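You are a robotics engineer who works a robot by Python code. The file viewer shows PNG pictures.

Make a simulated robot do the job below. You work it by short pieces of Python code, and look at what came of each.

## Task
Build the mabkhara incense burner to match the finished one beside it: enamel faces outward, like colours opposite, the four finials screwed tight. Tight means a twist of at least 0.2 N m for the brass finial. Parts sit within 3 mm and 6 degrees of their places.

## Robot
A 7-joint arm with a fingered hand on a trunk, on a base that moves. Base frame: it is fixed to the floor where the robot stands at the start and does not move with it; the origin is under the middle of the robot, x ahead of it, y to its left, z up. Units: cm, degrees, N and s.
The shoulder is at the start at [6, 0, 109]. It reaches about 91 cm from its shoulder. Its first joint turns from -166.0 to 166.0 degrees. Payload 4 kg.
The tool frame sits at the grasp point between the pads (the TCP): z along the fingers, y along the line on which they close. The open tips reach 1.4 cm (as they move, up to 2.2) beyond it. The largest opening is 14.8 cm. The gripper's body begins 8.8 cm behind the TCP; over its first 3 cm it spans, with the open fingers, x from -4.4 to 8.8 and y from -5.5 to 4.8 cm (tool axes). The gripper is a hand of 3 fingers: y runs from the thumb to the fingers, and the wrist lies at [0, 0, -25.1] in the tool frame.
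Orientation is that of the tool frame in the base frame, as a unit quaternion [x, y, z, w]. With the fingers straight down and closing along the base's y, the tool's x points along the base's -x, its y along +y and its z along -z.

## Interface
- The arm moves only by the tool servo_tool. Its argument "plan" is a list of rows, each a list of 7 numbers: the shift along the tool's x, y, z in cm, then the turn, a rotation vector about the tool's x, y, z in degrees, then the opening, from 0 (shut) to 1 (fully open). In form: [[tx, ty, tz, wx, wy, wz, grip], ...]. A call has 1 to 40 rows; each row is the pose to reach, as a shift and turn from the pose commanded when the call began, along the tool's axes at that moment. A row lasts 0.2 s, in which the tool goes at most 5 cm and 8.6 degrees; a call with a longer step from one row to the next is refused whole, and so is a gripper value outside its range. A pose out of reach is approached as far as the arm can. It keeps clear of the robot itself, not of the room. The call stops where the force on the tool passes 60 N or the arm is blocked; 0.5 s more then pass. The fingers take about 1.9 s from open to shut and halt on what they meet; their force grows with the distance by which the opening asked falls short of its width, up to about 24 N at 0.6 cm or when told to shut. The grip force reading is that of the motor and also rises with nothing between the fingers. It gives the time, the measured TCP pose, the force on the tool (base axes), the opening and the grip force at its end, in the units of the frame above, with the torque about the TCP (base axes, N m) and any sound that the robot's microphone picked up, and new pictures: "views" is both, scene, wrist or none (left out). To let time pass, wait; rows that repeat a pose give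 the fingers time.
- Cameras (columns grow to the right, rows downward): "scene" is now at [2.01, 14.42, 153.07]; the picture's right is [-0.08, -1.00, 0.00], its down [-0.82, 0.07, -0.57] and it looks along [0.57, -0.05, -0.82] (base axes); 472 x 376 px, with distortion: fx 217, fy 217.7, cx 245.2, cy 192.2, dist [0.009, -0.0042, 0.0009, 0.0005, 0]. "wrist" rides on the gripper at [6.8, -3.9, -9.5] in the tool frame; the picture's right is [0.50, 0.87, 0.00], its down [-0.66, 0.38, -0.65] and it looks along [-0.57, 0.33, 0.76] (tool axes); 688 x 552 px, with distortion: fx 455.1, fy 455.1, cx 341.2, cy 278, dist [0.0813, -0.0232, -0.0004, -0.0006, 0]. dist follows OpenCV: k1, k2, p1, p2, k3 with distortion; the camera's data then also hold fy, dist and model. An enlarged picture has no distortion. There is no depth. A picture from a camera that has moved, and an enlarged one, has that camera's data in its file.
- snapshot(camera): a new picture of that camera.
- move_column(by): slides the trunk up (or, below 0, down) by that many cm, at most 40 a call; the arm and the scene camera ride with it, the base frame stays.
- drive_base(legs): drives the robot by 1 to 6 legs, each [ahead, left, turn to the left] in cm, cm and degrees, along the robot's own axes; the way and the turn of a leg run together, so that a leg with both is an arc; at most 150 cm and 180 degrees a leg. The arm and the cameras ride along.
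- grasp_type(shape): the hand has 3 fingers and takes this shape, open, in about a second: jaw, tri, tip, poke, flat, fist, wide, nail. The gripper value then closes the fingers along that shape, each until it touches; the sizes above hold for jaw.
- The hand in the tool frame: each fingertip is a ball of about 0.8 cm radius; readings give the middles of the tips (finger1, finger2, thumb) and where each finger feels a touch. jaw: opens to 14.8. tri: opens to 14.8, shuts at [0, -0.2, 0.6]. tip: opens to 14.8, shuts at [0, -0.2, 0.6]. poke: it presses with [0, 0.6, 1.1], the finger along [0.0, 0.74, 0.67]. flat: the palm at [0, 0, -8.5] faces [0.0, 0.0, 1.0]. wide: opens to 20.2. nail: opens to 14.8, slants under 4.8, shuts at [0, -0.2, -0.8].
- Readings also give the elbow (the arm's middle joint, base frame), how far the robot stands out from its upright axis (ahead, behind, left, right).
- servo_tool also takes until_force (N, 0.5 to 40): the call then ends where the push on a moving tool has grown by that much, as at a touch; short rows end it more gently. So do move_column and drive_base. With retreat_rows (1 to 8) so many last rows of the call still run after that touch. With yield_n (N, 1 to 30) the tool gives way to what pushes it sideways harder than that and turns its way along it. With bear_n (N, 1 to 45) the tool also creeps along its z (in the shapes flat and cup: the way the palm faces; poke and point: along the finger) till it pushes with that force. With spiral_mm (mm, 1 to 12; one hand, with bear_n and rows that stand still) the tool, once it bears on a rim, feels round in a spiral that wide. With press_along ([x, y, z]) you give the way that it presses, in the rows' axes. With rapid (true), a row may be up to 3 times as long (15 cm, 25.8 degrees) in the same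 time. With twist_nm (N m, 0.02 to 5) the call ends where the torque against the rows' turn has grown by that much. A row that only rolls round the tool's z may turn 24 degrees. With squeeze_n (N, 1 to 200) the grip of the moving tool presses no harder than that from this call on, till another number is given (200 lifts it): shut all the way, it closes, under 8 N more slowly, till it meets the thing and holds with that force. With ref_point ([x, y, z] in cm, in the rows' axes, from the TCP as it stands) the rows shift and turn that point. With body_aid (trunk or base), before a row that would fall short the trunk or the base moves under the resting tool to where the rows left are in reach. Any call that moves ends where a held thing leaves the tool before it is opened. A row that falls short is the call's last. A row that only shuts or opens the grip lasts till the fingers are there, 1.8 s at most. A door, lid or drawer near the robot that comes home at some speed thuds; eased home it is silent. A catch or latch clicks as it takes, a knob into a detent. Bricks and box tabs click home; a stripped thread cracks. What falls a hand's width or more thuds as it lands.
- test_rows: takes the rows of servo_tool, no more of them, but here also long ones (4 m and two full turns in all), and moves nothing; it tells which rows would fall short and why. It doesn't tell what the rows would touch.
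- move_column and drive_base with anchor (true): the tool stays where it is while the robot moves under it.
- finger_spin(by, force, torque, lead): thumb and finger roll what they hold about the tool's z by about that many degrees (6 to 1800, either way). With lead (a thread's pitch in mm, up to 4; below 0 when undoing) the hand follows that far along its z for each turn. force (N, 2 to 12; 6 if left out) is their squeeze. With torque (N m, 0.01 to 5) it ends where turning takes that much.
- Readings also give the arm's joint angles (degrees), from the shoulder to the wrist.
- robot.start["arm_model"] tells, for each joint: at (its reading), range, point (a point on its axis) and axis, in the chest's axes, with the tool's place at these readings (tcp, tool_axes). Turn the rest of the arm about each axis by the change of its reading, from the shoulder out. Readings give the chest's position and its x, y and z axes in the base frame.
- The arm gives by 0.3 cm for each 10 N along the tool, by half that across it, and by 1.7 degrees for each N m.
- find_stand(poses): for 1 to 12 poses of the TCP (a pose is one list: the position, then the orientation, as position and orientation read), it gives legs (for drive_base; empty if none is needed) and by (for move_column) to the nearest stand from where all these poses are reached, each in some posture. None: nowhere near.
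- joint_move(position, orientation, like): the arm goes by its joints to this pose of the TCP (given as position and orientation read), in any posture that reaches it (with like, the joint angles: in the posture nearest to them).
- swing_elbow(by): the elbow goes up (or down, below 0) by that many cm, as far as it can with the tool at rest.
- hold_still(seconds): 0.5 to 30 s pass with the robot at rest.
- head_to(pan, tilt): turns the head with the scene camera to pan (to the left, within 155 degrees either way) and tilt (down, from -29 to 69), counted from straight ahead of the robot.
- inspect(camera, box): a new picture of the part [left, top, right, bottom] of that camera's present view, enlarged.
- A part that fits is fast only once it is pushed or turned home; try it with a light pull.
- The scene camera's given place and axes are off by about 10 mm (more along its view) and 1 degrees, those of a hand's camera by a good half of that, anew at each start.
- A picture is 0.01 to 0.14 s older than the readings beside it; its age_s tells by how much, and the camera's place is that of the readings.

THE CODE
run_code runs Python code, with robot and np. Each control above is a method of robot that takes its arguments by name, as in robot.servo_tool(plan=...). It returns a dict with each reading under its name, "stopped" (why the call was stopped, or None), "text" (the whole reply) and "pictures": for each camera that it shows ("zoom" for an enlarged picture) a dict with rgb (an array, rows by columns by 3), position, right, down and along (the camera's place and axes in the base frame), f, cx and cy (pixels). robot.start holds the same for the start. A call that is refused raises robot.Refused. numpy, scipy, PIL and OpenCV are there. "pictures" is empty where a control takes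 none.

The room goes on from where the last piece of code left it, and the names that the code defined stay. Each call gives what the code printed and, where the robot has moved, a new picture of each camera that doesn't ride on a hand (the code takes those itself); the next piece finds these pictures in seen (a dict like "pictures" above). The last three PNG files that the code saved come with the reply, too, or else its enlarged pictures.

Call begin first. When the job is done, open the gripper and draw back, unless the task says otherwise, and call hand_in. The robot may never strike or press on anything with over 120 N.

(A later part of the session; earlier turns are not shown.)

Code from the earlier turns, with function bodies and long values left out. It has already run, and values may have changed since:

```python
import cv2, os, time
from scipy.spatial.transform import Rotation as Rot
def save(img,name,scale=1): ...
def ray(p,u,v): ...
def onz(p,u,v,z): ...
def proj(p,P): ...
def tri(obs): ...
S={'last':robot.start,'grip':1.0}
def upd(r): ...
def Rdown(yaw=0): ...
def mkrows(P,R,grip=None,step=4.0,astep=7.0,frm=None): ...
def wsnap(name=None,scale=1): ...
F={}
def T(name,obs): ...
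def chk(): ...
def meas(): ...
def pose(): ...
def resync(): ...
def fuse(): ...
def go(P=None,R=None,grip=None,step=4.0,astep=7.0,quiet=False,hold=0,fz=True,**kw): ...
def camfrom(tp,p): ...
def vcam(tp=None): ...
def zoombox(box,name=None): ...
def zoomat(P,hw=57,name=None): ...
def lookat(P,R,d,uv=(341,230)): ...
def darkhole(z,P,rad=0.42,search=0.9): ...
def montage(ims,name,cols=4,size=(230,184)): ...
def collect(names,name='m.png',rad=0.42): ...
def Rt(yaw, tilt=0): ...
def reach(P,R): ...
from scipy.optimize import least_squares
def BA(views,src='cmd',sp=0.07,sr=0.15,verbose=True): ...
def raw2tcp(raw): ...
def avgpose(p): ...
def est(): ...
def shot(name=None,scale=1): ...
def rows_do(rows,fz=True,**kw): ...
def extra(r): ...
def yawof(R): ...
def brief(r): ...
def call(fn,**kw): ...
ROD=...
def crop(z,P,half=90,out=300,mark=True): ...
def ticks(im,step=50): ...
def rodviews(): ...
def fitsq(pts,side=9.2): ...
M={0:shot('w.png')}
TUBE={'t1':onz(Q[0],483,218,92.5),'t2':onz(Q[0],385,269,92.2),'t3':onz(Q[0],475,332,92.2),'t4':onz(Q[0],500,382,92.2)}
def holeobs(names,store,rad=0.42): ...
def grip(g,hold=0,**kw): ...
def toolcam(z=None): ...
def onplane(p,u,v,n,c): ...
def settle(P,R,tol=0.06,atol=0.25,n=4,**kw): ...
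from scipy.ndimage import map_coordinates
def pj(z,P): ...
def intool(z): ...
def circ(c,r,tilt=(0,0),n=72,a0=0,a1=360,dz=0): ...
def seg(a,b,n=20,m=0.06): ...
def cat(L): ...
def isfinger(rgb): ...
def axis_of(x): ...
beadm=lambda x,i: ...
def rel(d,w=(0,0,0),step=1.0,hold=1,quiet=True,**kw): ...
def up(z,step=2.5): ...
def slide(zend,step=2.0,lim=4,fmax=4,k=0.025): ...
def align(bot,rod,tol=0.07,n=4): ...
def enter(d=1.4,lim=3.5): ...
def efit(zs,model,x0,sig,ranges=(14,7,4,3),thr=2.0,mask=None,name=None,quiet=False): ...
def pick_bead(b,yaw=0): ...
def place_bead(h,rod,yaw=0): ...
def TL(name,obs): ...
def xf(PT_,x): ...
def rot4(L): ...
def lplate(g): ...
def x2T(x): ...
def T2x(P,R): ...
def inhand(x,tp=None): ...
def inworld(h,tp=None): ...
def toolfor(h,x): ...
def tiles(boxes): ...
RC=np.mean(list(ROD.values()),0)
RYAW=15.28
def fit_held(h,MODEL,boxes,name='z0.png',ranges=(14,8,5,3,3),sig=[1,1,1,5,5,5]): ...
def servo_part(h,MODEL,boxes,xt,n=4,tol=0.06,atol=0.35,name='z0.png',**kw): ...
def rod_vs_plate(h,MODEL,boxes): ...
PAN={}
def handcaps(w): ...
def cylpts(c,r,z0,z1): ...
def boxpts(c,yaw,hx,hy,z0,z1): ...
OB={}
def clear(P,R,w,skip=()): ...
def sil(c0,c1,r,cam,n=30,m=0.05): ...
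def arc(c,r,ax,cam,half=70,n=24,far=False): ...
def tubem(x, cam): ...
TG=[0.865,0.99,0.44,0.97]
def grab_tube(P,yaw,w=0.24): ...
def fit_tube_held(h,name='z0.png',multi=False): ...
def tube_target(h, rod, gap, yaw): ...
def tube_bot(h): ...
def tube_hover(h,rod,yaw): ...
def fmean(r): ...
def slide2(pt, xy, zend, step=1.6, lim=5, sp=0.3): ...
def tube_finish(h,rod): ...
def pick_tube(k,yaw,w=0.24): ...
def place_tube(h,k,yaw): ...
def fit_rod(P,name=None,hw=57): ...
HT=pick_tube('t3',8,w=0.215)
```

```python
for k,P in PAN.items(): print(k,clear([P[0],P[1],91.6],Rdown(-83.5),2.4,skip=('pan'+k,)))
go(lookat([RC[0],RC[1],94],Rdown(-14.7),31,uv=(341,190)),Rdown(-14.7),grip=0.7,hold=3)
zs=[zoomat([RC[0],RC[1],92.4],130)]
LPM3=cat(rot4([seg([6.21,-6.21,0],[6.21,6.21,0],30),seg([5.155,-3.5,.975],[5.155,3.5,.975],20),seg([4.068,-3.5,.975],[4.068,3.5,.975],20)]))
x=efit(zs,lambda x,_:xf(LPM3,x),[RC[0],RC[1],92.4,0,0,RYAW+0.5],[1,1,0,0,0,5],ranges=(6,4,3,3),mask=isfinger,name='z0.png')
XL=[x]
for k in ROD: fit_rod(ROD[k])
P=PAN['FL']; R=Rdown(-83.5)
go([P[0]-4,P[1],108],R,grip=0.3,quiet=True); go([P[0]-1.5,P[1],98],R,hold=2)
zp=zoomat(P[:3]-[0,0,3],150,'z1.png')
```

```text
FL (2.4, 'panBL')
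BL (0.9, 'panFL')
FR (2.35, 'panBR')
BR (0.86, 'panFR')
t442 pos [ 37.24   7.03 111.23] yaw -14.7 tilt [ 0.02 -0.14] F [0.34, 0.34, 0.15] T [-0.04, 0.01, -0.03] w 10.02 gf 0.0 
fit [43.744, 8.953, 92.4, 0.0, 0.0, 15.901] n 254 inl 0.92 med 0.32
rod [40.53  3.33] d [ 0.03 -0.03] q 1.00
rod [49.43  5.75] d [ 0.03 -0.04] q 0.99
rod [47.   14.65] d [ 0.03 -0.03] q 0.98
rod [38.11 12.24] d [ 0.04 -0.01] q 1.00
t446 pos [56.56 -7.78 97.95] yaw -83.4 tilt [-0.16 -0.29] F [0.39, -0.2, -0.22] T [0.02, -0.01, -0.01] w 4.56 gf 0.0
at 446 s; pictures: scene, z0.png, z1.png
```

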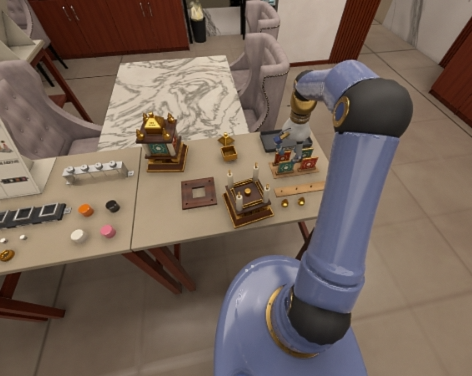

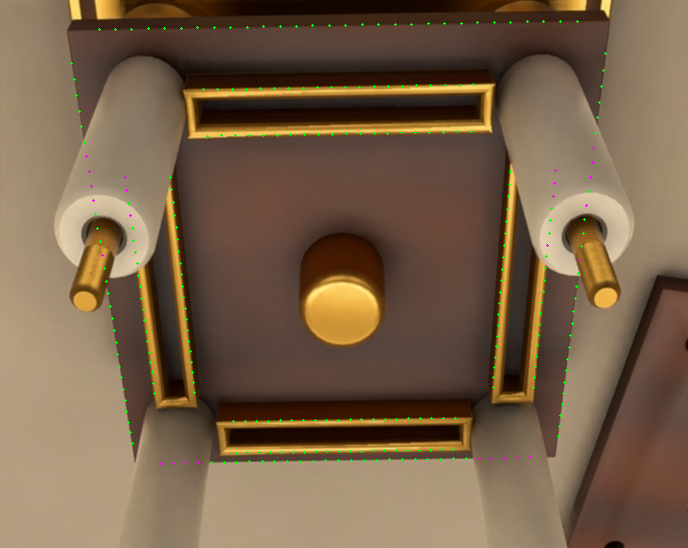

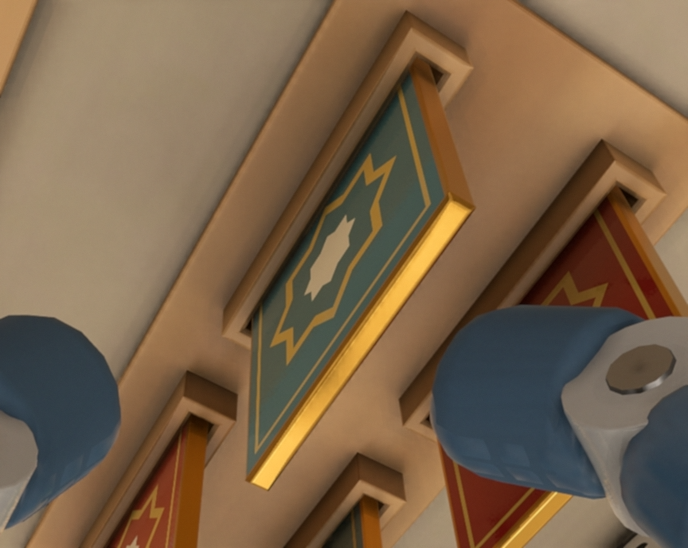

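```python
def panm(hw,ht,H,held=True):
    h=H if held else 5.6
    L=[seg([ht,-hw,0],[ht,hw,0],40),seg([-ht,-hw,0],[ht,-hw,0],5,0.25),seg([ht,hw,0],[ht,hw,-h],40),seg([-ht,hw,0],[-ht,hw,-h],40),seg([-ht,-hw,0],[-ht,-hw,-h],40),seg([-ht,-hw,-0.06],[-ht,hw,-0.06],30)]
    if held: L+=[seg([-ht,-hw,-H],[-ht,hw,-H],40),seg([-ht,hw,-H],[ht,hw,-H],6,0.25)]
    return cat(L)
x=efit(zp,lambda x,_:xf(panm(x[6],x[7],7,False),x),list(PAN['FL'])+[3.2,0.2],[1,1,0.05,3,3,3,0.3,0.1],ranges=(14,8,4,3),mask=isfinger,name='z0.png')
```

```text
fit [58.041, -7.847, 92.342, 4.836, 3.266, 8.028, 3.166, 0.18] n 172 inl 0.82 med 0.22
at 446 s; pictures: z0.png
```

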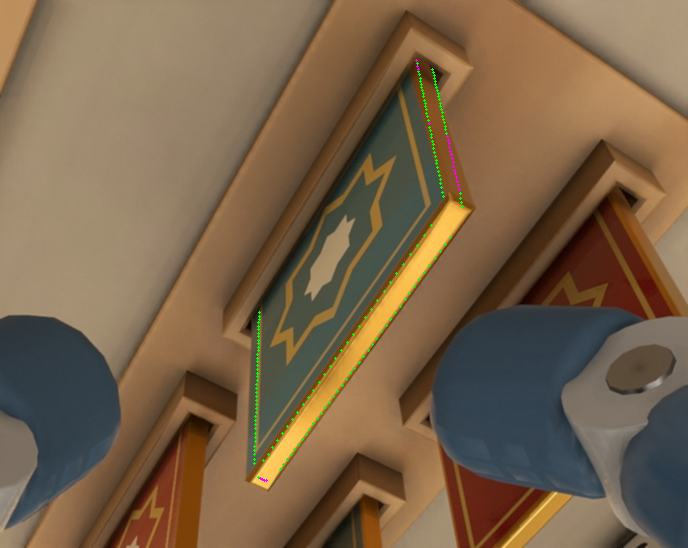

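```python
RP=Rot.from_euler('z',6.5,degrees=True)
cs=[onz(zp,*uv,92.3) for uv in [(449,192),(474,208),(267,491),(246,481)]]
c=np.mean(cs,0); print(c,[RP.inv().apply(q-c) for q in cs])
x=efit(zp,lambda x,_:xf(panm(x[6],x[7],7,False),x),list(c)+[0,0,6.5,3.2,0.22],[0.1,0.1,0,1,1,1,0.1,0.05],ranges=(4,3,3),mask=isfinger,name='z0.png')
def rectify(z,x,ht,s=70,hw=3.5,H=7.3):
    P,R=x2T(x); ys=np.arange(hw,-hw,-1/s); zs=np.arange(0.3,-H,-1/s); Y,Z=np.meshgrid(ys,zs)
    X=R.apply(np.stack([-ht+0*Y.ravel(),Y.ravel(),Z.ravel()],1))+P; uv=pj(z,X).astype(np.float32)
    return cv2.remap(z['rgb'],uv[:,0].reshape(Y.shape),uv[:,1].reshape(Y.shape),cv2.INTER_CUBIC)
mp=(F['m panFR']+F['m panFL'])/2
save(np.hstack([ticks(rectify(zp,x,x[7]),70),ticks(rectify(M[3],[mp[0],mp[1],99.4,0,0,-4.8],0),70)]),'z1.png')
```

```text
[58.04 -7.81 92.3 ] [array([-0.23,  3.23,  0.  ]), array([0.26, 3.21, 0.  ]), array([ 0.21, -3.23,  0.  ]), array([-0.25, -3.21,  0.  ])]
fit [58.057, -7.86, 92.3, 0.628, 0.65, 6.26, 3.301, 0.183] n 190 inl 0.76 med 0.33
at 446 s; pictures: z0.png, z1.png
```

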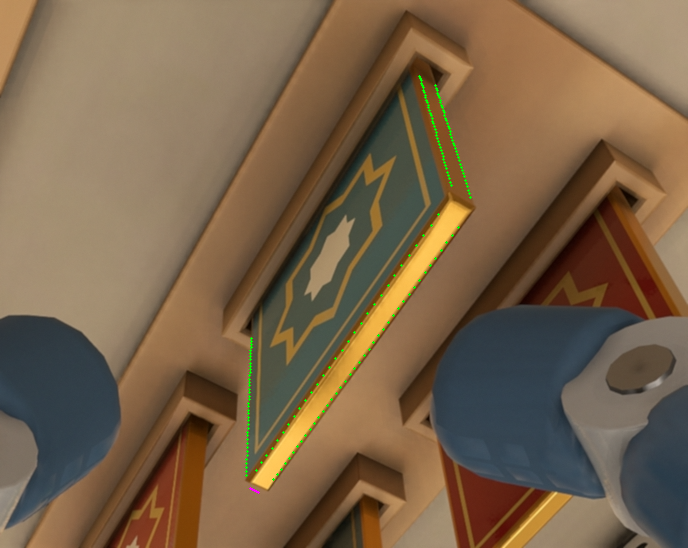

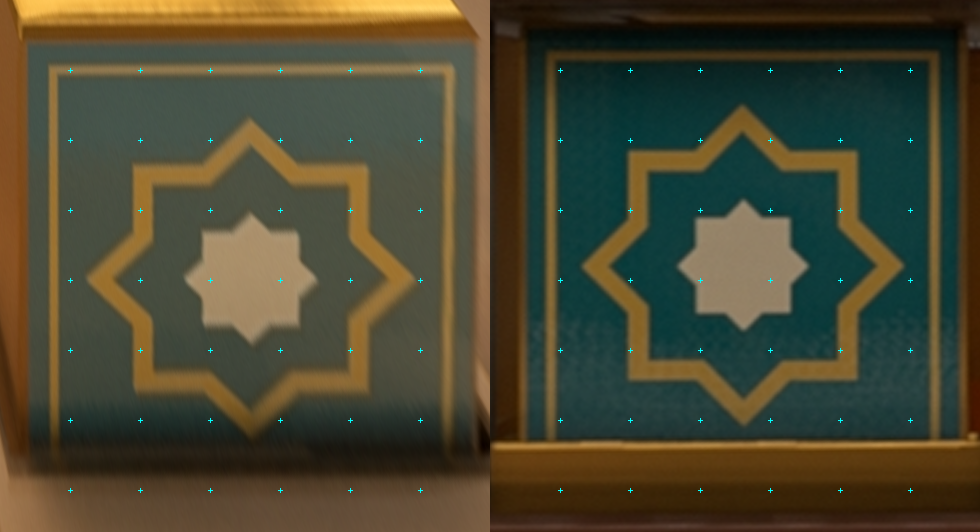

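```python
def isfinger(rgb):
    r=rgb.astype(int); m=((r[...,2]>r[...,0]+14)&(r[...,2]>r[...,1]+7)).astype(np.uint8)
    m=cv2.morphologyEx(m,cv2.MORPH_OPEN,np.ones((3,3),np.uint8)); return cv2.dilate(m,np.ones((7,7),np.uint8))>0
def grab_panel(c,yaw=6.5,w=0.17):
    R=Rdown(yaw-90); G=np.array([c[0],c[1],91.6])-R.apply([0,-0.1,0])
    go(G+[0,0,4],R,grip=w,quiet=True,hold=2); settle(G+[0,0,3],R,tol=0.12,atol=0.4,n=2)
    r=go(G,R,step=0.6,until_force=3,quiet=True)
    if r['stopped']: brief(r); return None
    settle(G,R,tol=0.1,atol=0.4,n=2)
    grip(0,hold=8,squeeze_n=14); brief(S['last'])
    h=inhand([c[0],c[1],92.3,0,0,yaw])
    r=rel([0,0,1.8],step=0.3,until_force=5,hold=2,quiet=False)
    if r['stopped']: return h
    rel([0,0,7.5],step=1.5,hold=2,quiet=False)
    return h
HP=grab_panel((c+PAN['FL'][:3])/2); OB.pop('panFL')
z=zoombox([200,80,500,380],'z0.png'); print(z['rgb'].shape)
```

```text
settle 1 err [0.08 0.1  0.09] [-0.09 -0.07 -0.17]
settle 1 err [-0.   -0.04  0.06] [0.22 0.19 0.16]
grip 0 w 0.7 gf 14.2 [[0.51, 0.46, 0.52], [-0.59, 0.4, 0.44], [0.05, -1.11, 0.49]] touch: [[0.18, 0.08, 0.44], -, [0.01, -0.55, 0.52]]
t454 pos [58.11 -7.79 91.63] yaw -83.5 tilt [-0.24  0.26] F [-0.14, 0.0, 0.02] T [0.01, 0.0, 0.02] w 0.7 gf 14.2 touch: [[0.18, 0.08, 0.44], -, [0.01, -0.55, 0.52]]
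t456 pos [58.23 -7.85 93.34] yaw -83.4 tilt [-0.22  0.26] F [-0.08, -0.25, -1.21] T [0.04, 0.02, -0.03] w 0.7 gf 14.1 touch: [[0.25, 0.11, 0.53], -, [0.03, -0.64, 0.51]]
t457 pos [ 58.2   -7.69 100.99] yaw -83.3 tilt [-0.16  0.24] F [-0.82, -0.31, -0.49] T [0.04, -0.05, -0.03] w 0.7 gf 14.2 touch: [[0.16, 0.13, 0.45], -, [-0.04, -0.59, 0.52]]
(548, 688, 3)
at 457 s; pictures: scene, z0.png
```

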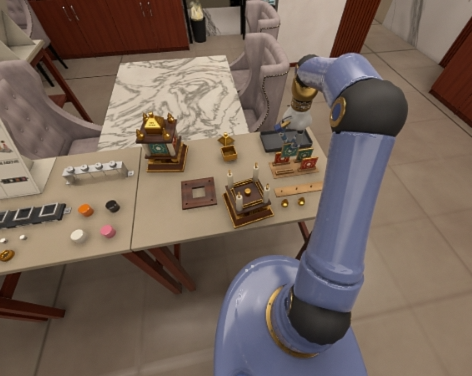

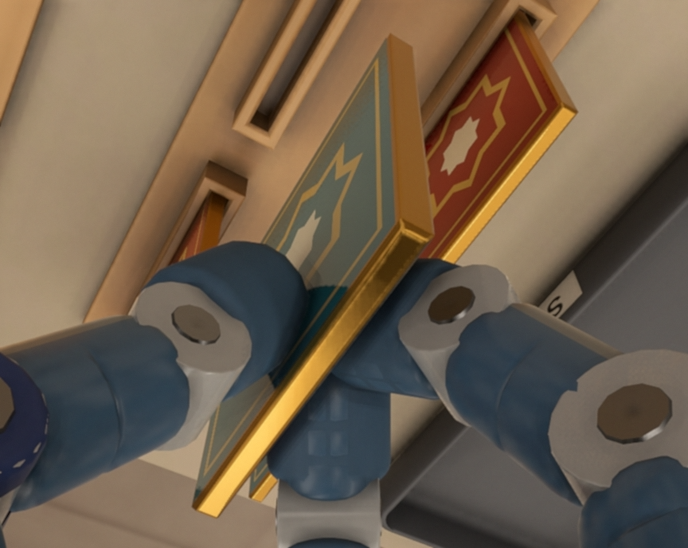

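```python
def pnp(z,pts,uvs,x0,sig=(1,1,1,10,10,10)):
    pts=np.array(pts,float);uvs=np.array(uvs,float);x0=np.array(x0,float)
    def res(x):
        P,R=x2T(x); return np.concatenate([(pj(z,R.apply(pts)+P)-uvs).ravel(),(x-x0)/np.array(sig)])
    s=least_squares(res,x0); print('pnp',s.x,'rms',np.sqrt(np.mean(s.fun[:-6]**2)).round(2)); return s.x
HW,HTK=3.2,0.225
PC=[[-HTK,HW,0],[HTK,HW,0],[-HTK,-HW,0],[HTK,-HW,0],[-HTK,HW,-7],[HTK,HW,-7]]
x=pnp(z,PC,[(401,222),(434,236),(193,507),(217,518),(389,34),(412,47)],inworld(HP)); print(inworld(HP))
def starpts(a):
    b=a/np.sqrt(2); ri=b/np.cos(np.pi/8)
    return [np.array([(a if i%2==0 else ri)*np.cos(i*np.pi/8),(a if i%2==0 else ri)*np.sin(i*np.pi/8)]) for i in range(16)]
def template(s=50):
    im=np.zeros((7*s,int(6.4*s)),np.float32); c=np.array([im.shape[1]/2-.5,im.shape[0]/2-.5])
    def poly(p,v): cv2.fillPoly(im,[np.round((np.array(p)*s+c)*16).astype(np.int32)],v,cv2.LINE_8,4)
    rect=lambda a,b:[(-a,-b),(a,-b),(a,b),(-a,b)]
    poly(rect(2.83,3.08),1);poly(rect(2.70,2.95),0);poly(starpts(2.32),1);poly(starpts(1.95),0);poly(starpts(0.95),1.2)
    return im
TPL=template()
def pat_fit(z,x0,sig=(0.3,0.3,0.3,4,4,4),blurs=(5,2.5,1.2),excl=None,extra_res=None):
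    s=50; H,Wd=TPL.shape; iy,ix=np.mgrid[10:H-10:3,7:Wd-7:3]
    pts=np.stack([-HTK+0*ix.ravel(),-(ix.ravel()-Wd/2+.5)/s,-(iy.ravel()+.5)/s],1)
    img=z['rgb'].astype(np.float32); g=img[...,0]+0.6*img[...,1]-0.6*img[...,2]
    bad=isfinger(z['rgb']); 
    if excl is not None: bad=bad|excl
    x=np.array(x0,float); x0=x.copy(); sig=np.array(sig,float)
    for b in blurs:
        P,R=x2T(x); uv=pj(z,R.apply(pts)+P)
        bd=cv2.dilate(bad.astype(np.uint8),np.ones((int(3*b)*2+1,)*2,np.uint8))
        ok=(uv[:,0]>2)&(uv[:,0]<g.shape[1]-3)&(uv[:,1]>2)&(uv[:,1]<g.shape[0]-3)
        ok[ok]=bd[uv[ok,1].astype(int),uv[ok,0].astype(int)]==0
        # render the template into the picture, blur both alike
        Hm=cv2.findHomography(np.stack([ix.ravel(),iy.ravel()],1)[::97].astype(np.float32),uv[::97].astype(np.float32))[0]
        t=cv2.GaussianBlur(cv2.warpPerspective(cv2.GaussianBlur(TPL,(0,0),1),Hm,g.shape[::-1]),(0,0),b)
        tv=map_coordinates(t,[uv[ok,1],uv[ok,0]],order=1); gb=cv2.GaussianBlur(g,(0,0),b); p_=pts[ok]
        A=np.stack([tv,tv*p_[:,1],tv*p_[:,2],1+0*tv,p_[:,1],p_[:,2],p_[:,1]**2,p_[:,2]**2,p_[:,1]*p_[:,2]],1); Ai=np.linalg.pinv(A)
        def res(x):
            P,R=x2T(x); u=pj(z,R.apply(p_)+P); v=map_coordinates(gb,[u[:,1],u[:,0]],order=1,mode='nearest')
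            co=Ai@v; r=(v-A@co)/max(abs(A[:,:3]@co[:3]).sum()/max(tv.sum(),1),5)*5
            return np.concatenate([np.sign(r)*np.sqrt(np.log1p(r*r)),(x-x0)/sig])
        sol=least_squares(res,x,x_scale=[.1,.1,.1,1,1,1],diff_step=None,jac='3-point'); x=sol.x
    print('pat',x,'n',ok.sum(),'rms %.2f'%np.sqrt(np.mean(sol.fun[:-6]**2)))
    return x
def draw_pan(z,x):
    im=z['rgb'].copy(); P,R=x2T(x)
    def pl(p,col,cl=True): cv2.polylines(im,[np.round(pj(z,R.apply(np.array(p,float))+P)*16).astype(np.int32)],cl,col,1,cv2.LINE_AA,4)
    for a in (2.32,1.95,0.95): pl([[-HTK,q[0],q[1]-3.5] for q in starpts(a)],(0,255,0))
    for xx in (-HTK,HTK): pl([[xx,HW,0],[xx,-HW,0],[xx,-HW,-7],[xx,HW,-7]] if xx<0 else [[xx,-HW,0],[xx,HW,0],[xx,HW,-7]],(255,0,255),xx<0)
    return im
x2=pat_fit(z,x)
save(np.hstack([draw_pan(z,x),draw_pan(z,x2)]),'z0.png')
```

```text
pnp [ 57.77  -7.81 101.8    0.47  -2.69   6.35] rms 1.07
[ 58.1   -7.64 101.65  -0.02  -0.08   6.63]
pat [ 58.18  -8.35 100.57   1.89  -1.48   6.13] n 7974 rms 0.98
at 457 s; pictures: z0.png
```

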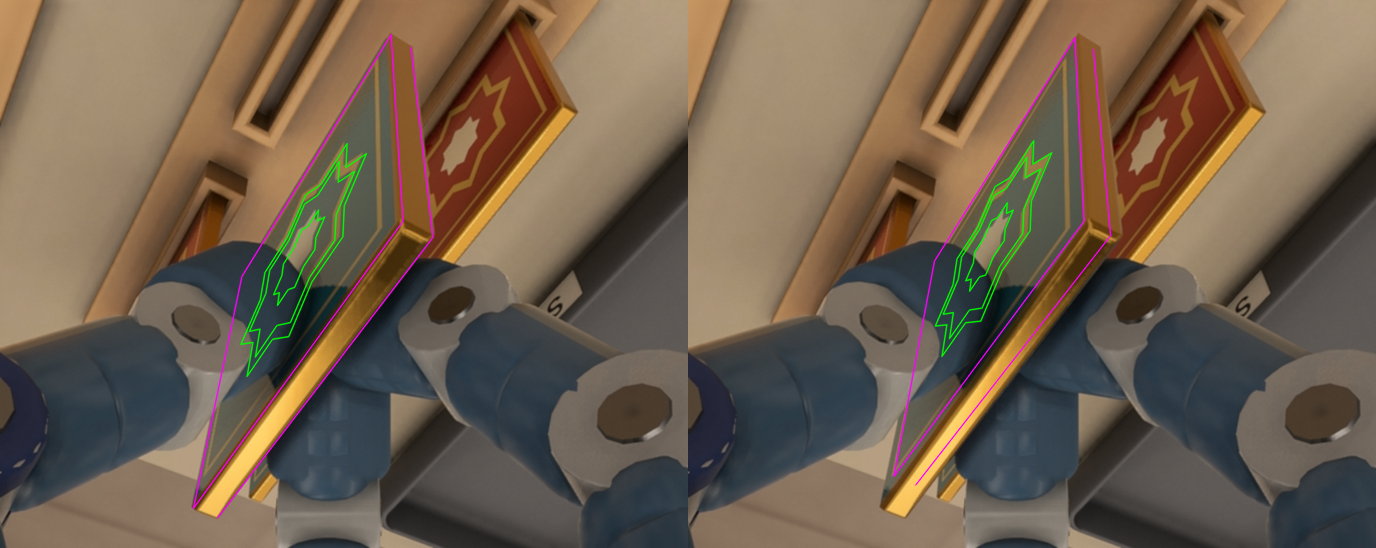

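```python
def corner_zooms(x,name='z0.png',half=130):
    P,R=x2T(x); out=[]
    for p in ([0,HW,0],[0,HW,-7],[0,-HW,0]):
        Wp=R.apply(p)+P; out.append(crop(zoomat(Wp,57),Wp,half,400))
    save(np.hstack([ticks(o['rgb']) for o in out]),name); return out
cz=corner_zooms(x)
```

```text
at 457 s; pictures: z0.png
```

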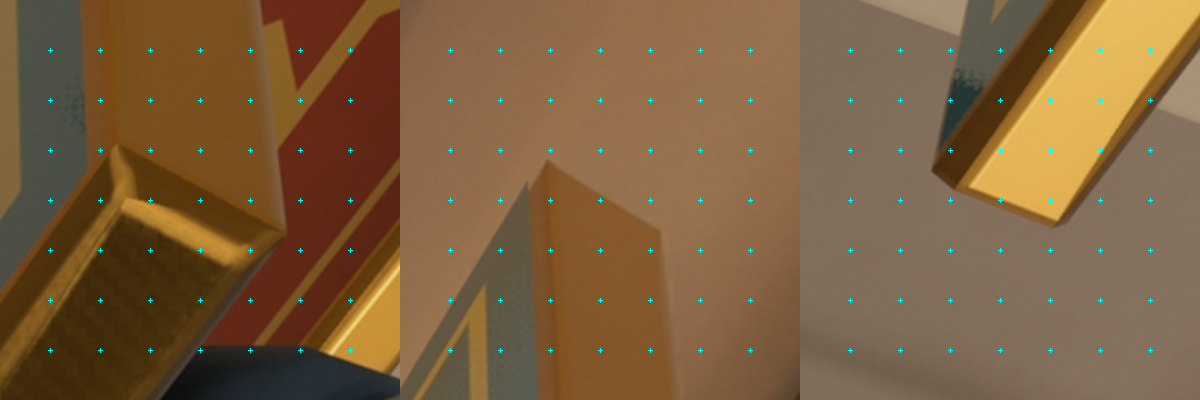

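```python
def pc_pts(hw,ht,H,c=0.06): return np.array([[-ht,hw,-c],[ht,hw,-c],[-ht,hw,-H+c],[ht,hw,-H+c],[-ht,-hw,-c],[ht-c,-hw+c,0]])
def pan_pnp(cz,uv,x0,free=False):
    uv=np.array(uv,float); idx=[0,0,1,1,2,2]; uv[:,0]-=400*np.array(idx)
    def res(y):
        P,R=x2T(y); Wp=R.apply(pc_pts(*(y[6:] if free else PD)))+P
        r=np.concatenate([pj(cz[i],Wp[j])[0]-uv[j] for j,i in enumerate(idx)])/2
        return np.concatenate([r,(y[:6]-x0)/np.array([1,1,0.1,10,10,10])]+([(y[6:]-PD)/np.array([.03,.05,.05])] if free else []))
    s=least_squares(res,np.concatenate([x0,PD]) if free else x0); print('pnp',s.x.round(3).tolist(),'res',s.fun[:12]*2); return s.x
PD=np.array([3.2,0.225,7.0])
uv=[(114,146),(286,232),(547,160),(661,232),(932,170),(1057,227)]
x0=inworld(HP); x=pan_pnp(cz,uv,x0); xx=pan_pnp(cz,uv,x0,True)
```

```text
pnp [57.73, -7.764, 101.912, 0.601, -2.743, 6.558] res [ 9.53  1.62 -9.99 -2.2   6.23  4.26 -5.39 -5.1   6.94  6.62 -7.3  -5.37]
pnp [57.777, -7.835, 101.82, 0.696, -2.623, 6.579, 3.235, 0.254, 7.009] res [ 0.63 -2.81 -0.73  2.89 -0.51  0.98  0.45 -0.82 -0.08  3.08  0.27 -3.46]
at 457 s; pictures: none, as the robot has not moved
```

```python
PD=np.array([3.22,0.25,7.0]); HW,HTK=3.22,0.25
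x=pan_pnp(cz,uv,x0); HP=inhand(x)
LPX=np.array([43.73,8.98,92.4,0,0,15.9])
def slot_x(k,zb):
    # k:0 front,1 right,2 back,3 left ; panel pose with bottom at zb
    yw=LPX[5]+90*k; c=LPX[:3]+Rot.from_euler('z',yw,degrees=True).apply([-4.61,0,0])
    return np.array([c[0],c[1],zb+7,0,0,(yw+180)%360-180])
def panedges():
    hw,ht,H=PD; c=0.06
    return cat([seg([ht,hw-c/2,0],[ht,hw-c/2,-H],40),seg([-ht,hw-0.11,0],[-ht,hw-0.11,-H],40),seg([-ht,-hw,-H+0.1],[-ht,hw,-H+0.1],40),seg([ht-c/2,-hw,-c/2],[ht-c/2,hw,-c/2],40),seg([-ht,-hw,-0.11],[-ht,hw,-0.11],40),seg([-ht,hw,-H+c],[ht,hw,-H+c],8,0.2),seg([-ht,-hw+0.08,0],[-ht,-hw+0.08,-1.5],12),seg([-ht,-hw+c,0],[ht,-hw+c,0],8,0.3),seg([-ht,hw,-c],[ht,hw,-c],8,0.2)])
PANE=panedges()
PB=[[300,80,480,224],[260,170,440,314],[240,250,420,394]]
P,R=toolfor(HP,slot_x(0,103.2))
up(P[2]); go(P,R,quiet=True,hold=2,step=3)
HP1,x1=fit_held(HP,PANE,PB,ranges=(6,4,3),sig=[.2,.2,.2,2,2,2]); print(inworld(HP))
```

```text
pnp [57.757, -7.805, 101.858, 0.662, -2.659, 6.567] res [ 1.68 -2.32 -1.83  2.33  0.32  1.38 -0.28 -1.32  0.76  3.46 -0.61 -3.68]
fit [39.464, 7.625, 110.28, 0.258, 0.071, 15.735] n 299 inl 0.81 med 0.39
[ 39.49   7.62 110.27  -0.    -0.06  15.82]
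at 461 s; pictures: scene, z0.png
```

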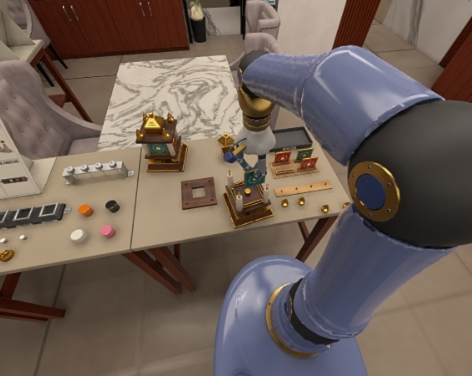

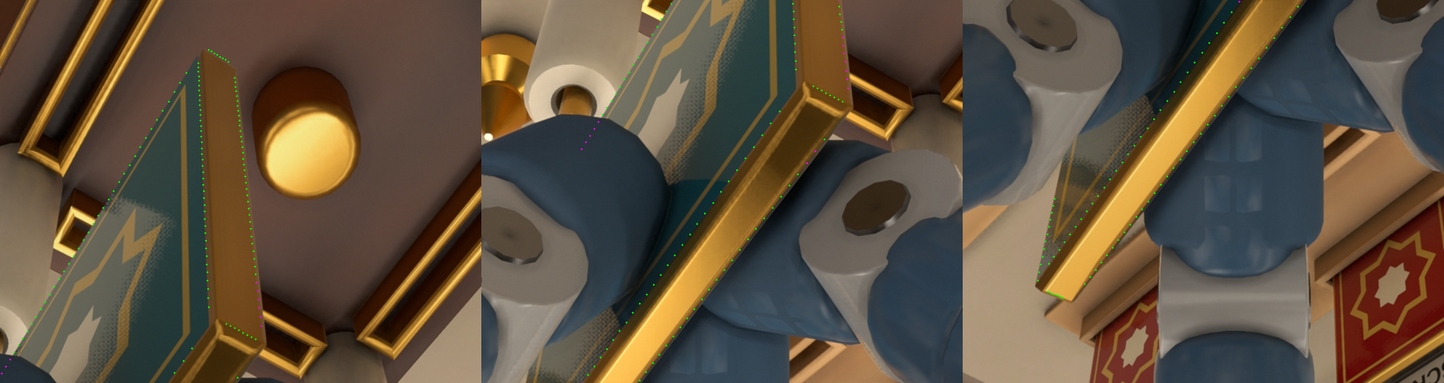

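```python
def slotm():
    # in panel-like frame: origin slot floor centre
    return cat([seg([a,-3.5,.975],[a,3.5,.975],40) for a in (-0.545,0.545)]+[seg([-.545,a,.975],[.545,a,.975],10,0.15) for a in (-3.522,3.522)])
SLM=slotm()
def pan_vs_slot(h,k,name='z1.png'):
    xs=slot_x(k,92.4); xs[2]=92.4
    z=zoomat(xs[:3]+[0,0,1],95)
    xs2=efit(z,lambda x,_:xf(SLM,x),xs,[.3,.3,0,0,0,1],ranges=(10,6,4,3),mask=isfinger,quiet=True); q=S['inl']
    im=S['ims'][0]; x=inworld(h); P,R=x2T(x)
    cv2.polylines(im,[np.round(pj(z,R.apply([[-HTK,-HW,-7],[-HTK,HW,-7],[HTK,HW,-7]])+P)).astype(np.int32)],False,(0,255,255),1)
    save(im,name)
    e=(P+R.apply([0,0,-7])-xs2[:3]); el=Rot.from_euler('z',-xs2[5],degrees=True).apply(e)
    print('slot d',xs2-xs,'q %.2f'%q,'| foot-slot (across,along,up)',el,'dyaw %.2f'%((x[5]-xs2[5]+180)%360-180),'tilt',x[3:5])
    return e,(x[5]-xs2[5]+180)%360-180,q
def pan_lower(h,k,zb):
    P,R=toolfor(h,slot_x(k,zb)); p,r=pose()
    settle([P[0],P[1],p[2]],R,tol=0.1,atol=0.4,n=2)
    r=go(P,R,step=0.5,until_force=3,hold=2,quiet=True)
    if r['stopped']: brief(r); return False
    settle(P,R,tol=0.08,atol=0.4,n=2); return True
HP=HP1
if pan_lower(HP,0,95.3):
    HP,x1=fit_held(HP,PANE,PB,ranges=(6,4,3),sig=[.2,.2,.2,2,2,2],name=None)
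    e,dy,q=pan_vs_slot(HP,0)
```

```text
settle 1 err [ 0.2  -0.03  0.02] [-0.18  0.29  0.37]
settle 1 err [ 0.04 -0.19  0.06] [-0.29 -0.22  0.33]
fit [39.344, 7.529, 102.347, -0.324, -0.18, 16.269] n 304 inl 0.75 med 0.63
slot d [-0.06  0.13  0.    0.    0.   -0.05] q 0.82 | foot-slot (across,along,up) [ 0.03 -0.38  2.95] dyaw 0.42 tilt [-0.32 -0.18]
at 467 s; pictures: scene, z1.png
```

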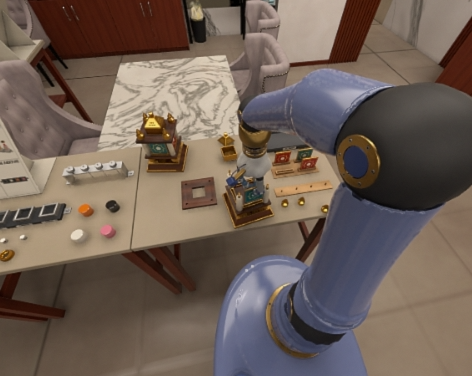

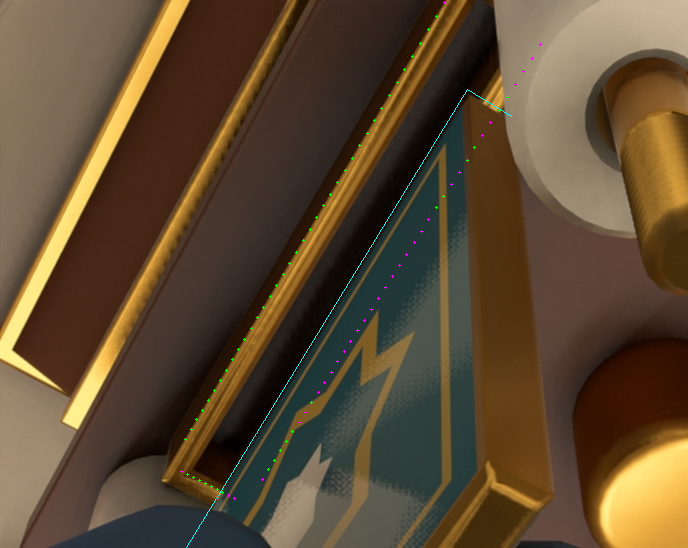

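```python
xs=slot_x(0,92.4); xs[2]=92.4; z=zoomat(xs[:3]+[0,0,1],95); Rs=Rot.from_euler('z',xs[5],degrees=True)
print(Rs.inv().apply(onz(z,163,481,93.35)-xs[:3]), Rs.inv().apply(onz(z,438,0,93.35)-xs[:3]),Rs.inv().apply(onz(z,188,461,93.3)-xs[:3]),Rs.inv().apply(onz(z,463,0,93.3)-xs[:3]))
print('foot corners',[Rs.inv().apply(onz(z,*uv,inworld(HP)[2]-6.94)-xs[:3]) for uv in [(470,95),(508,115)]])
```

```text
[-0.53 -3.64  0.95] [-0.63  3.04  0.95] [-0.38 -3.24  0.9 ] [-0.4   3.16  0.9 ]
foot corners [array([-0.23,  2.97,  3.01]), array([0.18, 3.  , 3.01])]
at 467 s; pictures: 1171_zoom.png
```

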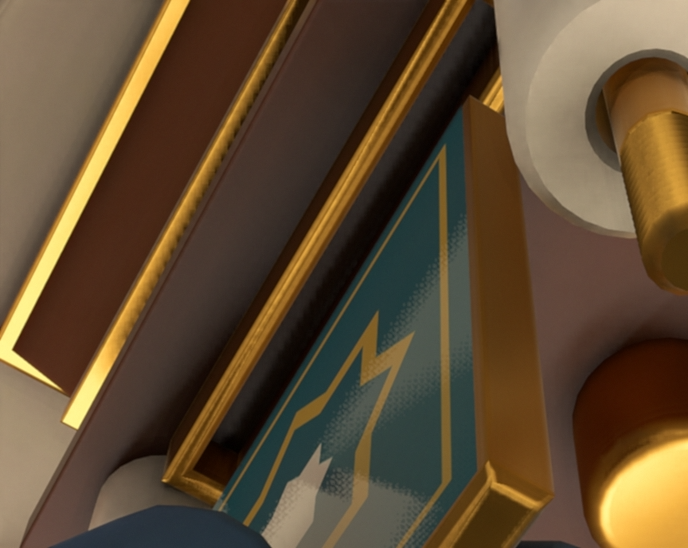

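```python
def pan_err(h,k):
    x=inworld(h); P,R=x2T(x); xs=slot_x(k,92.4); Rs=Rot.from_euler('z',xs[5],degrees=True)
    el=Rs.inv().apply(P+R.apply([0,0,-7])-[xs[0],xs[1],92.4]); return el,(x[5]-xs[5]+180)%360-180,x[3:5],Rs
d=Rs.apply([-0.02,0.17,0]); rel(d); print(pan_err(HP,0)[:3])
rel([0,0,-1.5],step=0.4,until_force=3); print(pan_err(HP,0)[:3])
r=rel([0,0,-1.9],step=0.12,until_force=3,hold=2,quiet=False); print(pan_err(HP,0)[:3])
HP2,x1=fit_held(HP,PANE,PB,ranges=(8,6,4,3),sig=[.2,.2,.2,2,2,2],name=None); print(pan_err(HP2,0)[:3])
z=zoomat(xs[:3]+[0,0,2],110,'z1.png')
```

```text
(array([ 0.07, -0.05,  2.86]), np.float64(0.34766474707251405), array([-0.29, -0.2 ]))
(array([0.12, 0.03, 1.35]), np.float64(0.1515705660849278), array([-0.41, -0.18]))
t472 pos [39.72  7.98 98.48] yaw -73.7 tilt [-2.35 -1.47] F [-0.8, -0.1, 2.0] T [0.02, 0.0, -0.03] w 0.7 gf 14.6 touch: [-, -, [-0.02, -0.64, 0.45]] | stopped in row 14: the force on the tool changed by as much as was asked; the commanded pose now lies on the row's line, as far along as the tool got
(array([ 0.06,  0.05, -0.03]), np.float64(0.305798576322843), array([-0.35, -0.18]))
fit [39.331, 7.81, 99.406, -0.452, -0.011, 15.764] n 267 inl 0.87 med 0.58
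(array([0.04, 0.03, 0.01]), np.float64(-0.13619954345162455), array([-0.45, -0.01]))
at 472 s; pictures: scene, z1.png
```

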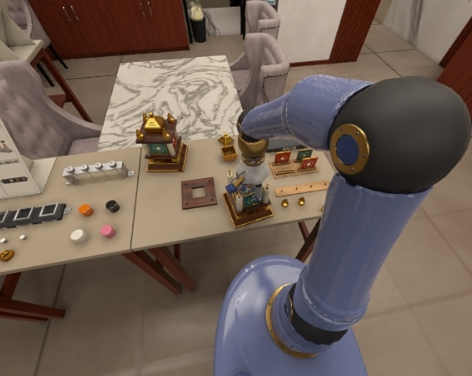

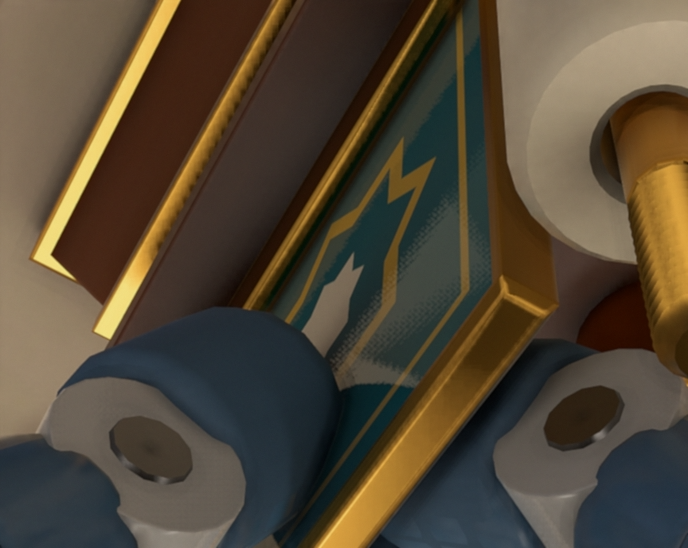

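```python
print(clear(*pose(),2.2))
def pan_release(k):
    grip(0.14,hold=3); 
    rel([0,0,2.5],step=0.5,until_force=3)
    rel([0,0,2.5],step=1,hold=2)
    xs=slot_x(k,92.4); z=zoomat(xs[:3]-[0,0,2],110)
    E=panm(3.2,0.24,7,False)
    im=z['rgb'].copy(); P,R=x2T(xs)
    for a in (-HTK,HTK): cv2.polylines(im,[np.round(pj(z,R.apply([[a,HW,-6],[a,HW,-.05],[a,-HW,-.05],[a,-HW,-6 if a<0 else -.05]])+P)).astype(np.int32)],False,(0,255,255),1)
    save(im,'z2.png'); OB['panS%d'%k]=boxpts(xs,xs[5],0.25,3.2,92.4,99.4); up(108)
pan_release(0)
```

```text
(0.81, 'tubeFL')
grip 0.14 w 2.11 gf 0.1 [[1.58, 1.0, 0.51], [-1.51, 0.94, 0.7], [-0.03, -1.77, 0.62]]
at 477 s; pictures: scene, z2.png
```

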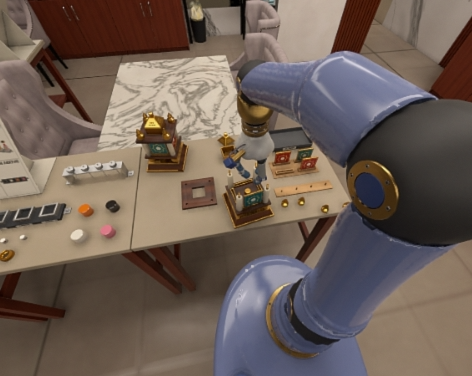

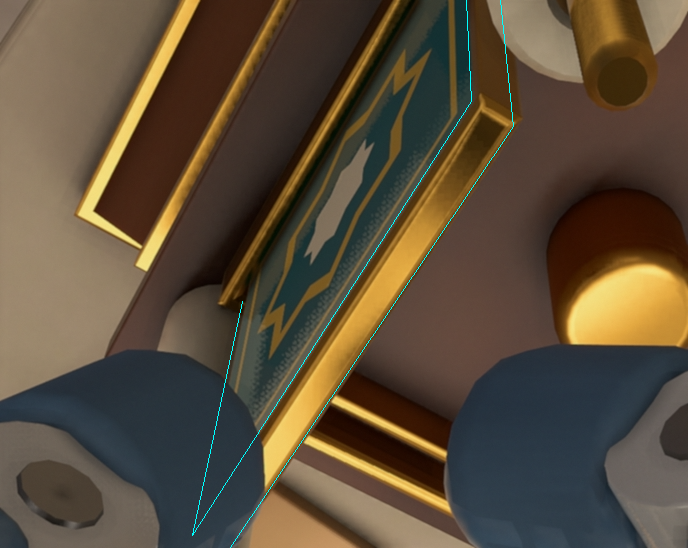

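```python
HP_ref=HP
def fit_pan_multi(h,name='z0.png',dxs=(0,0.15,-0.15),dys=(0,0.12,-0.12,0.25),tl=(0,1.5,-1.5,2.7)):
    zs=tiles(PB); best=None; p,r=pose(); cands=[]
    G=[np.hypot(*[cv2.Sobel(cv2.GaussianBlur(z['rgb'].astype(np.float32),(0,0),1.5),cv2.CV_32F,a,1-a) for a in (0,1)]).max(-1) for z in zs]
    G=[np.where(isfinger(z['rgb']),0,np.sqrt(g)) for g,z in zip(G,zs)]
    for dx in np.arange(-0.3,0.31,0.075):
      for dy in np.arange(-0.2,0.41,0.05):
        for t in np.arange(-2,4.1,0.75):
          for dz in (0,0.12,-0.12):
            # tilt about tool x through the pinch point
            Rr=Rot.from_rotvec(np.radians([t,0,0])); piv=np.array([0,-0.3,0.5])
            hh=(Rr.apply(h[0]-piv)+piv+[dx,dy,dz],Rr*h[1]); Wp=(r*hh[1]).apply(PANE[0])+p+r.apply(hh[0]); sc=0
            for z,g in zip(zs,G):
                u=pj(z,Wp); sc+=map_coordinates(g,[u[:,1],u[:,0]],order=0,mode='constant').sum()
            cands.append((sc,hh))
    cands.sort(key=lambda a:-a[0])
    for sc,hh in cands[:6]:
        x=efit(zs,lambda x,_:xf(PANE,x),inworld(hh),[.2,.2,.2,2,2,2],ranges=(8,6,4,3),mask=isfinger,quiet=True)
        n=sum(int(np.all(im==[0,255,0],axis=-1).sum()) for im in S['ims'])/5*S['inl']
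        if best is None or n>best[0]: best=(n,x,S['ims'])
    print('panel',best[1],'score',int(best[0]),'hand',inhand(best[1])[0]); save(np.hstack(best[2]),name,0.7)
    return inhand(best[1]),best[1]
def hover_panel(k):
    P=PAN[k]; R=Rdown(-83.5)
    go([min(P[0]-4,54),P[1],108],R,grip=0.3,quiet=True); go([P[0]-1.5,P[1],98],R,hold=2,quiet=True,step=3)
    z=zoomat(P[:3]-[0,0,3],150); im=z['rgb'].copy(); Pp,Rp=x2T([P[0],P[1],92.3,0,0,6.5])
    cv2.polylines(im,[np.round(pj(z,Rp.apply([[-.24,3.2,0],[.24,3.2,0],[.24,-3.2,0],[-.24,-3.2,0]])+Pp)).astype(np.int32)],True,(0,255,255),1)
    save(im,'z1.png'); return z
zp=hover_panel('FR')
HP=grab_panel(PAN['FR'][:3]+[0.02,-0.07,0]); OB.pop('panFR')
HP,x=fit_pan_multi(HP_ref)
```

```text
settle 1 err [0.02 0.03 0.07] [-0.24  0.25 -0.01]
settle 1 err [ 0.09 -0.05 -0.08] [ 0.03 -0.1   0.01]
grip 0 w 0.54 gf 14.5 [[0.49, 0.37, 0.54], [-0.6, 0.31, 0.39], [-0.03, -1.27, 0.53]] touch: [-, -, [-0.05, -0.67, 0.56]]
t488 pos [ 59.26 -17.27  91.49] yaw -83.5 tilt [0.09 0.03] F [-0.07, -0.05, 0.16] T [-0.04, 0.06, 0.03] w 0.54 gf 14.5 touch: [-, -, [-0.05, -0.67, 0.56]]
t490 pos [ 59.25 -17.26  93.39] yaw -83.5 tilt [0.12 0.06] F [-0.02, -0.31, -0.65] T [0.03, 0.0, -0.03] w 0.54 gf 14.0 touch: [-, -, [-0.04, -0.68, 0.54]]
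t491 pos [ 59.31 -17.29 100.96] yaw -83.5 tilt [0.18 0.02] F [0.22, -0.04, -0.42] T [0.03, 0.0, -0.02] w 0.54 gf 14.0 touch: [-, -, [0.02, -0.66, 0.52]]
panel [ 58.82 -17.31 101.83   0.38  -3.04   5.51] score 225 hand [ 0.03 -0.49 -0.87]
at 491 s; pictures: scene, z1.png, z0.png
```

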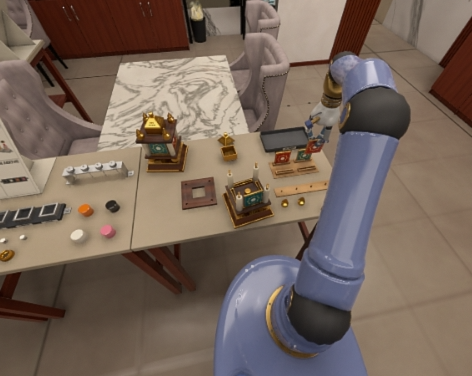

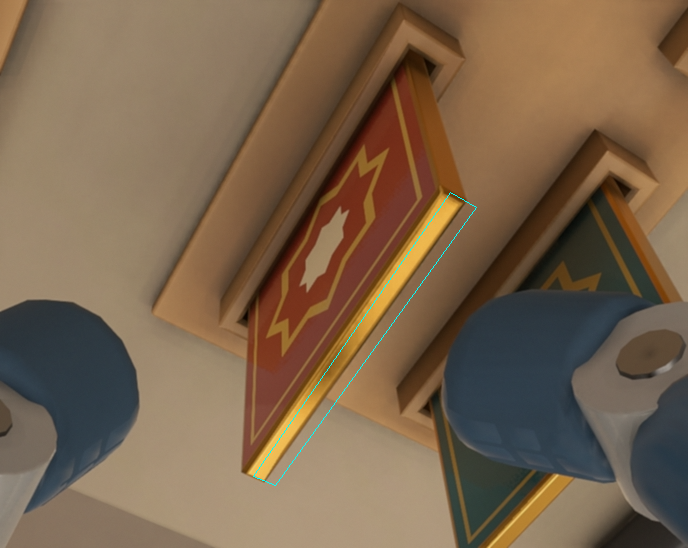

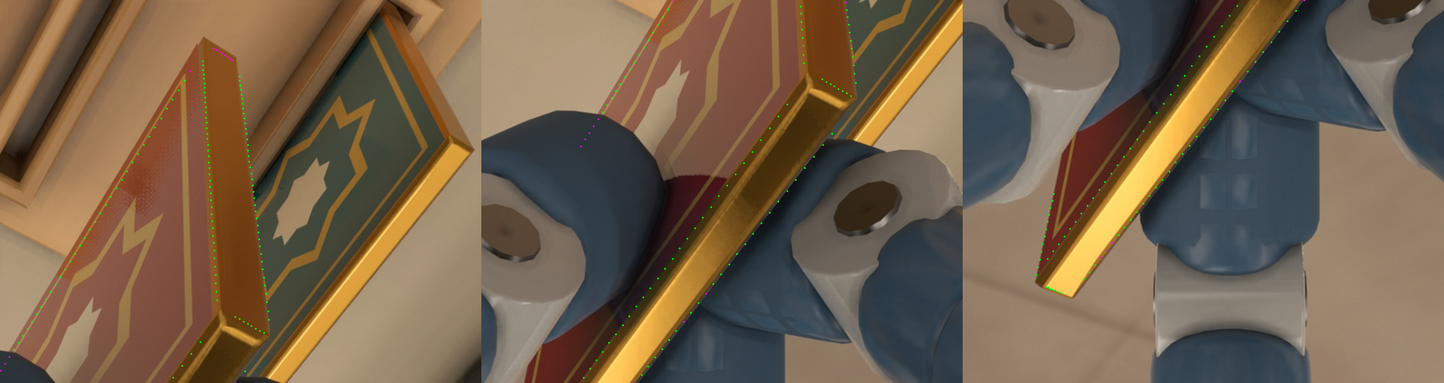

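```python
P,R=toolfor(HP,slot_x(1,103.3))
go([56,-14,P[2]],None,quiet=True); go(P,R,quiet=True,hold=2,step=3)
cz=corner_zooms(inworld(HP))
```

```text
at 496 s; pictures: scene, z0.png
```

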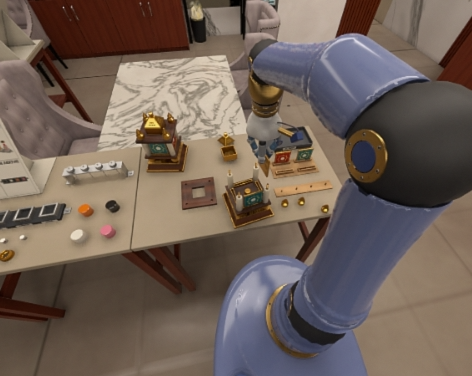

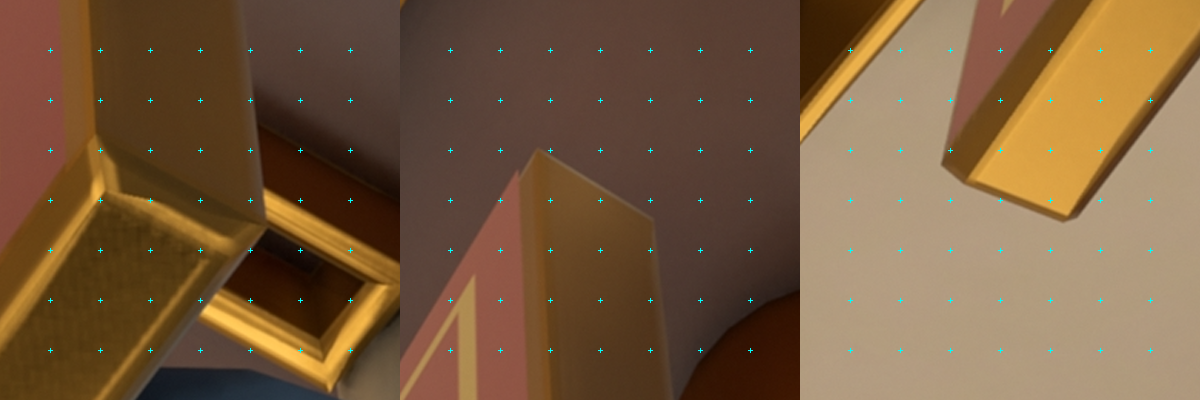

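```python
x=pan_pnp(cz,[(94,138),(267,225),(538,149),(653,219),(941,164),(1068,222)],inworld(HP)); HP=inhand(x)
def pan_insert(h,k):
    if not pan_lower(h,k,97.5): return False
    el,dy,tl,Rs=pan_err(h,k); print(el,dy,tl)
    r=rel(list(Rs.apply([-0.6*el[0],-0.6*el[1],0])[:2])+[1.4-el[2]],step=0.45,until_force=3,hold=2)
    if r['stopped']: brief(r); return False
    for i in range(3):
        el,dy,tl,Rs=pan_err(h,k); print(el,dy,tl)
        if abs(el[0])<0.08 and abs(el[1])<0.1 and abs(dy)<0.6: break
        rel(Rs.apply([-0.7*el[0],-0.7*el[1],0]),w=(0,0,-0.7*dy))
    r=rel([0,0,-el[2]-0.5],step=0.12,until_force=3,hold=2,quiet=False); el,dy,tl,Rs=pan_err(h,k); print(el,dy,tl)
    xs=slot_x(k,92.4); z=zoomat(xs[:3]-[0,0,5],110,'z1.png')
    return abs(el[2])<0.25 and r['stopped']
if pan_insert(HP,1): print(clear(*pose(),2.2)); pan_release(1)
```

```text
pnp [44.873, 4.495, 110.545, 0.249, 0.666, 106.903] res [ 0.97 -2.75 -1.11  2.73  0.19 -0.24 -0.16  0.23  1.3   3.74 -1.15 -3.72]
settle 1 err [ 0.    0.04 -0.03] [-0.29 -0.27 -0.04]
settle 1 err [-0.01 -0.04 -0.01] [-0.36 -0.2  -0.09]
[-0.08  0.02  5.1 ] -0.08764090146812009 [-0.36 -0.2 ]
[-0.04 -0.16  1.43] -0.11187168048974172 [-0.38 -0.19]
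[0.   0.08 1.4 ] -0.0951530549947961 [-0.38 -0.17]
t507 pos [44.91  5.05 98.41] yaw 15.9 tilt [ 1.33 -3.02] F [0.1, 0.0, 1.3] T [0.0, 0.03, 0.01] w 0.58 gf 13.5 touch: [-, -, [-0.01, -0.69, 0.48]] | stopped in row 15: the force on the tool changed by as much as was asked; the commanded pose now lies on the row's line, as far along as the tool got
[ 0.01  0.02 -0.02] -0.0893541771207822 [-0.33 -0.12]
(0.72, 'panS0')
grip 0.14 w 2.03 gf 0.1 [[1.57, 0.85, 0.65], [-1.49, 0.9, 0.41], [0.0, -1.96, 0.65]]
at 513 s; pictures: scene, z1.png, z2.png
```

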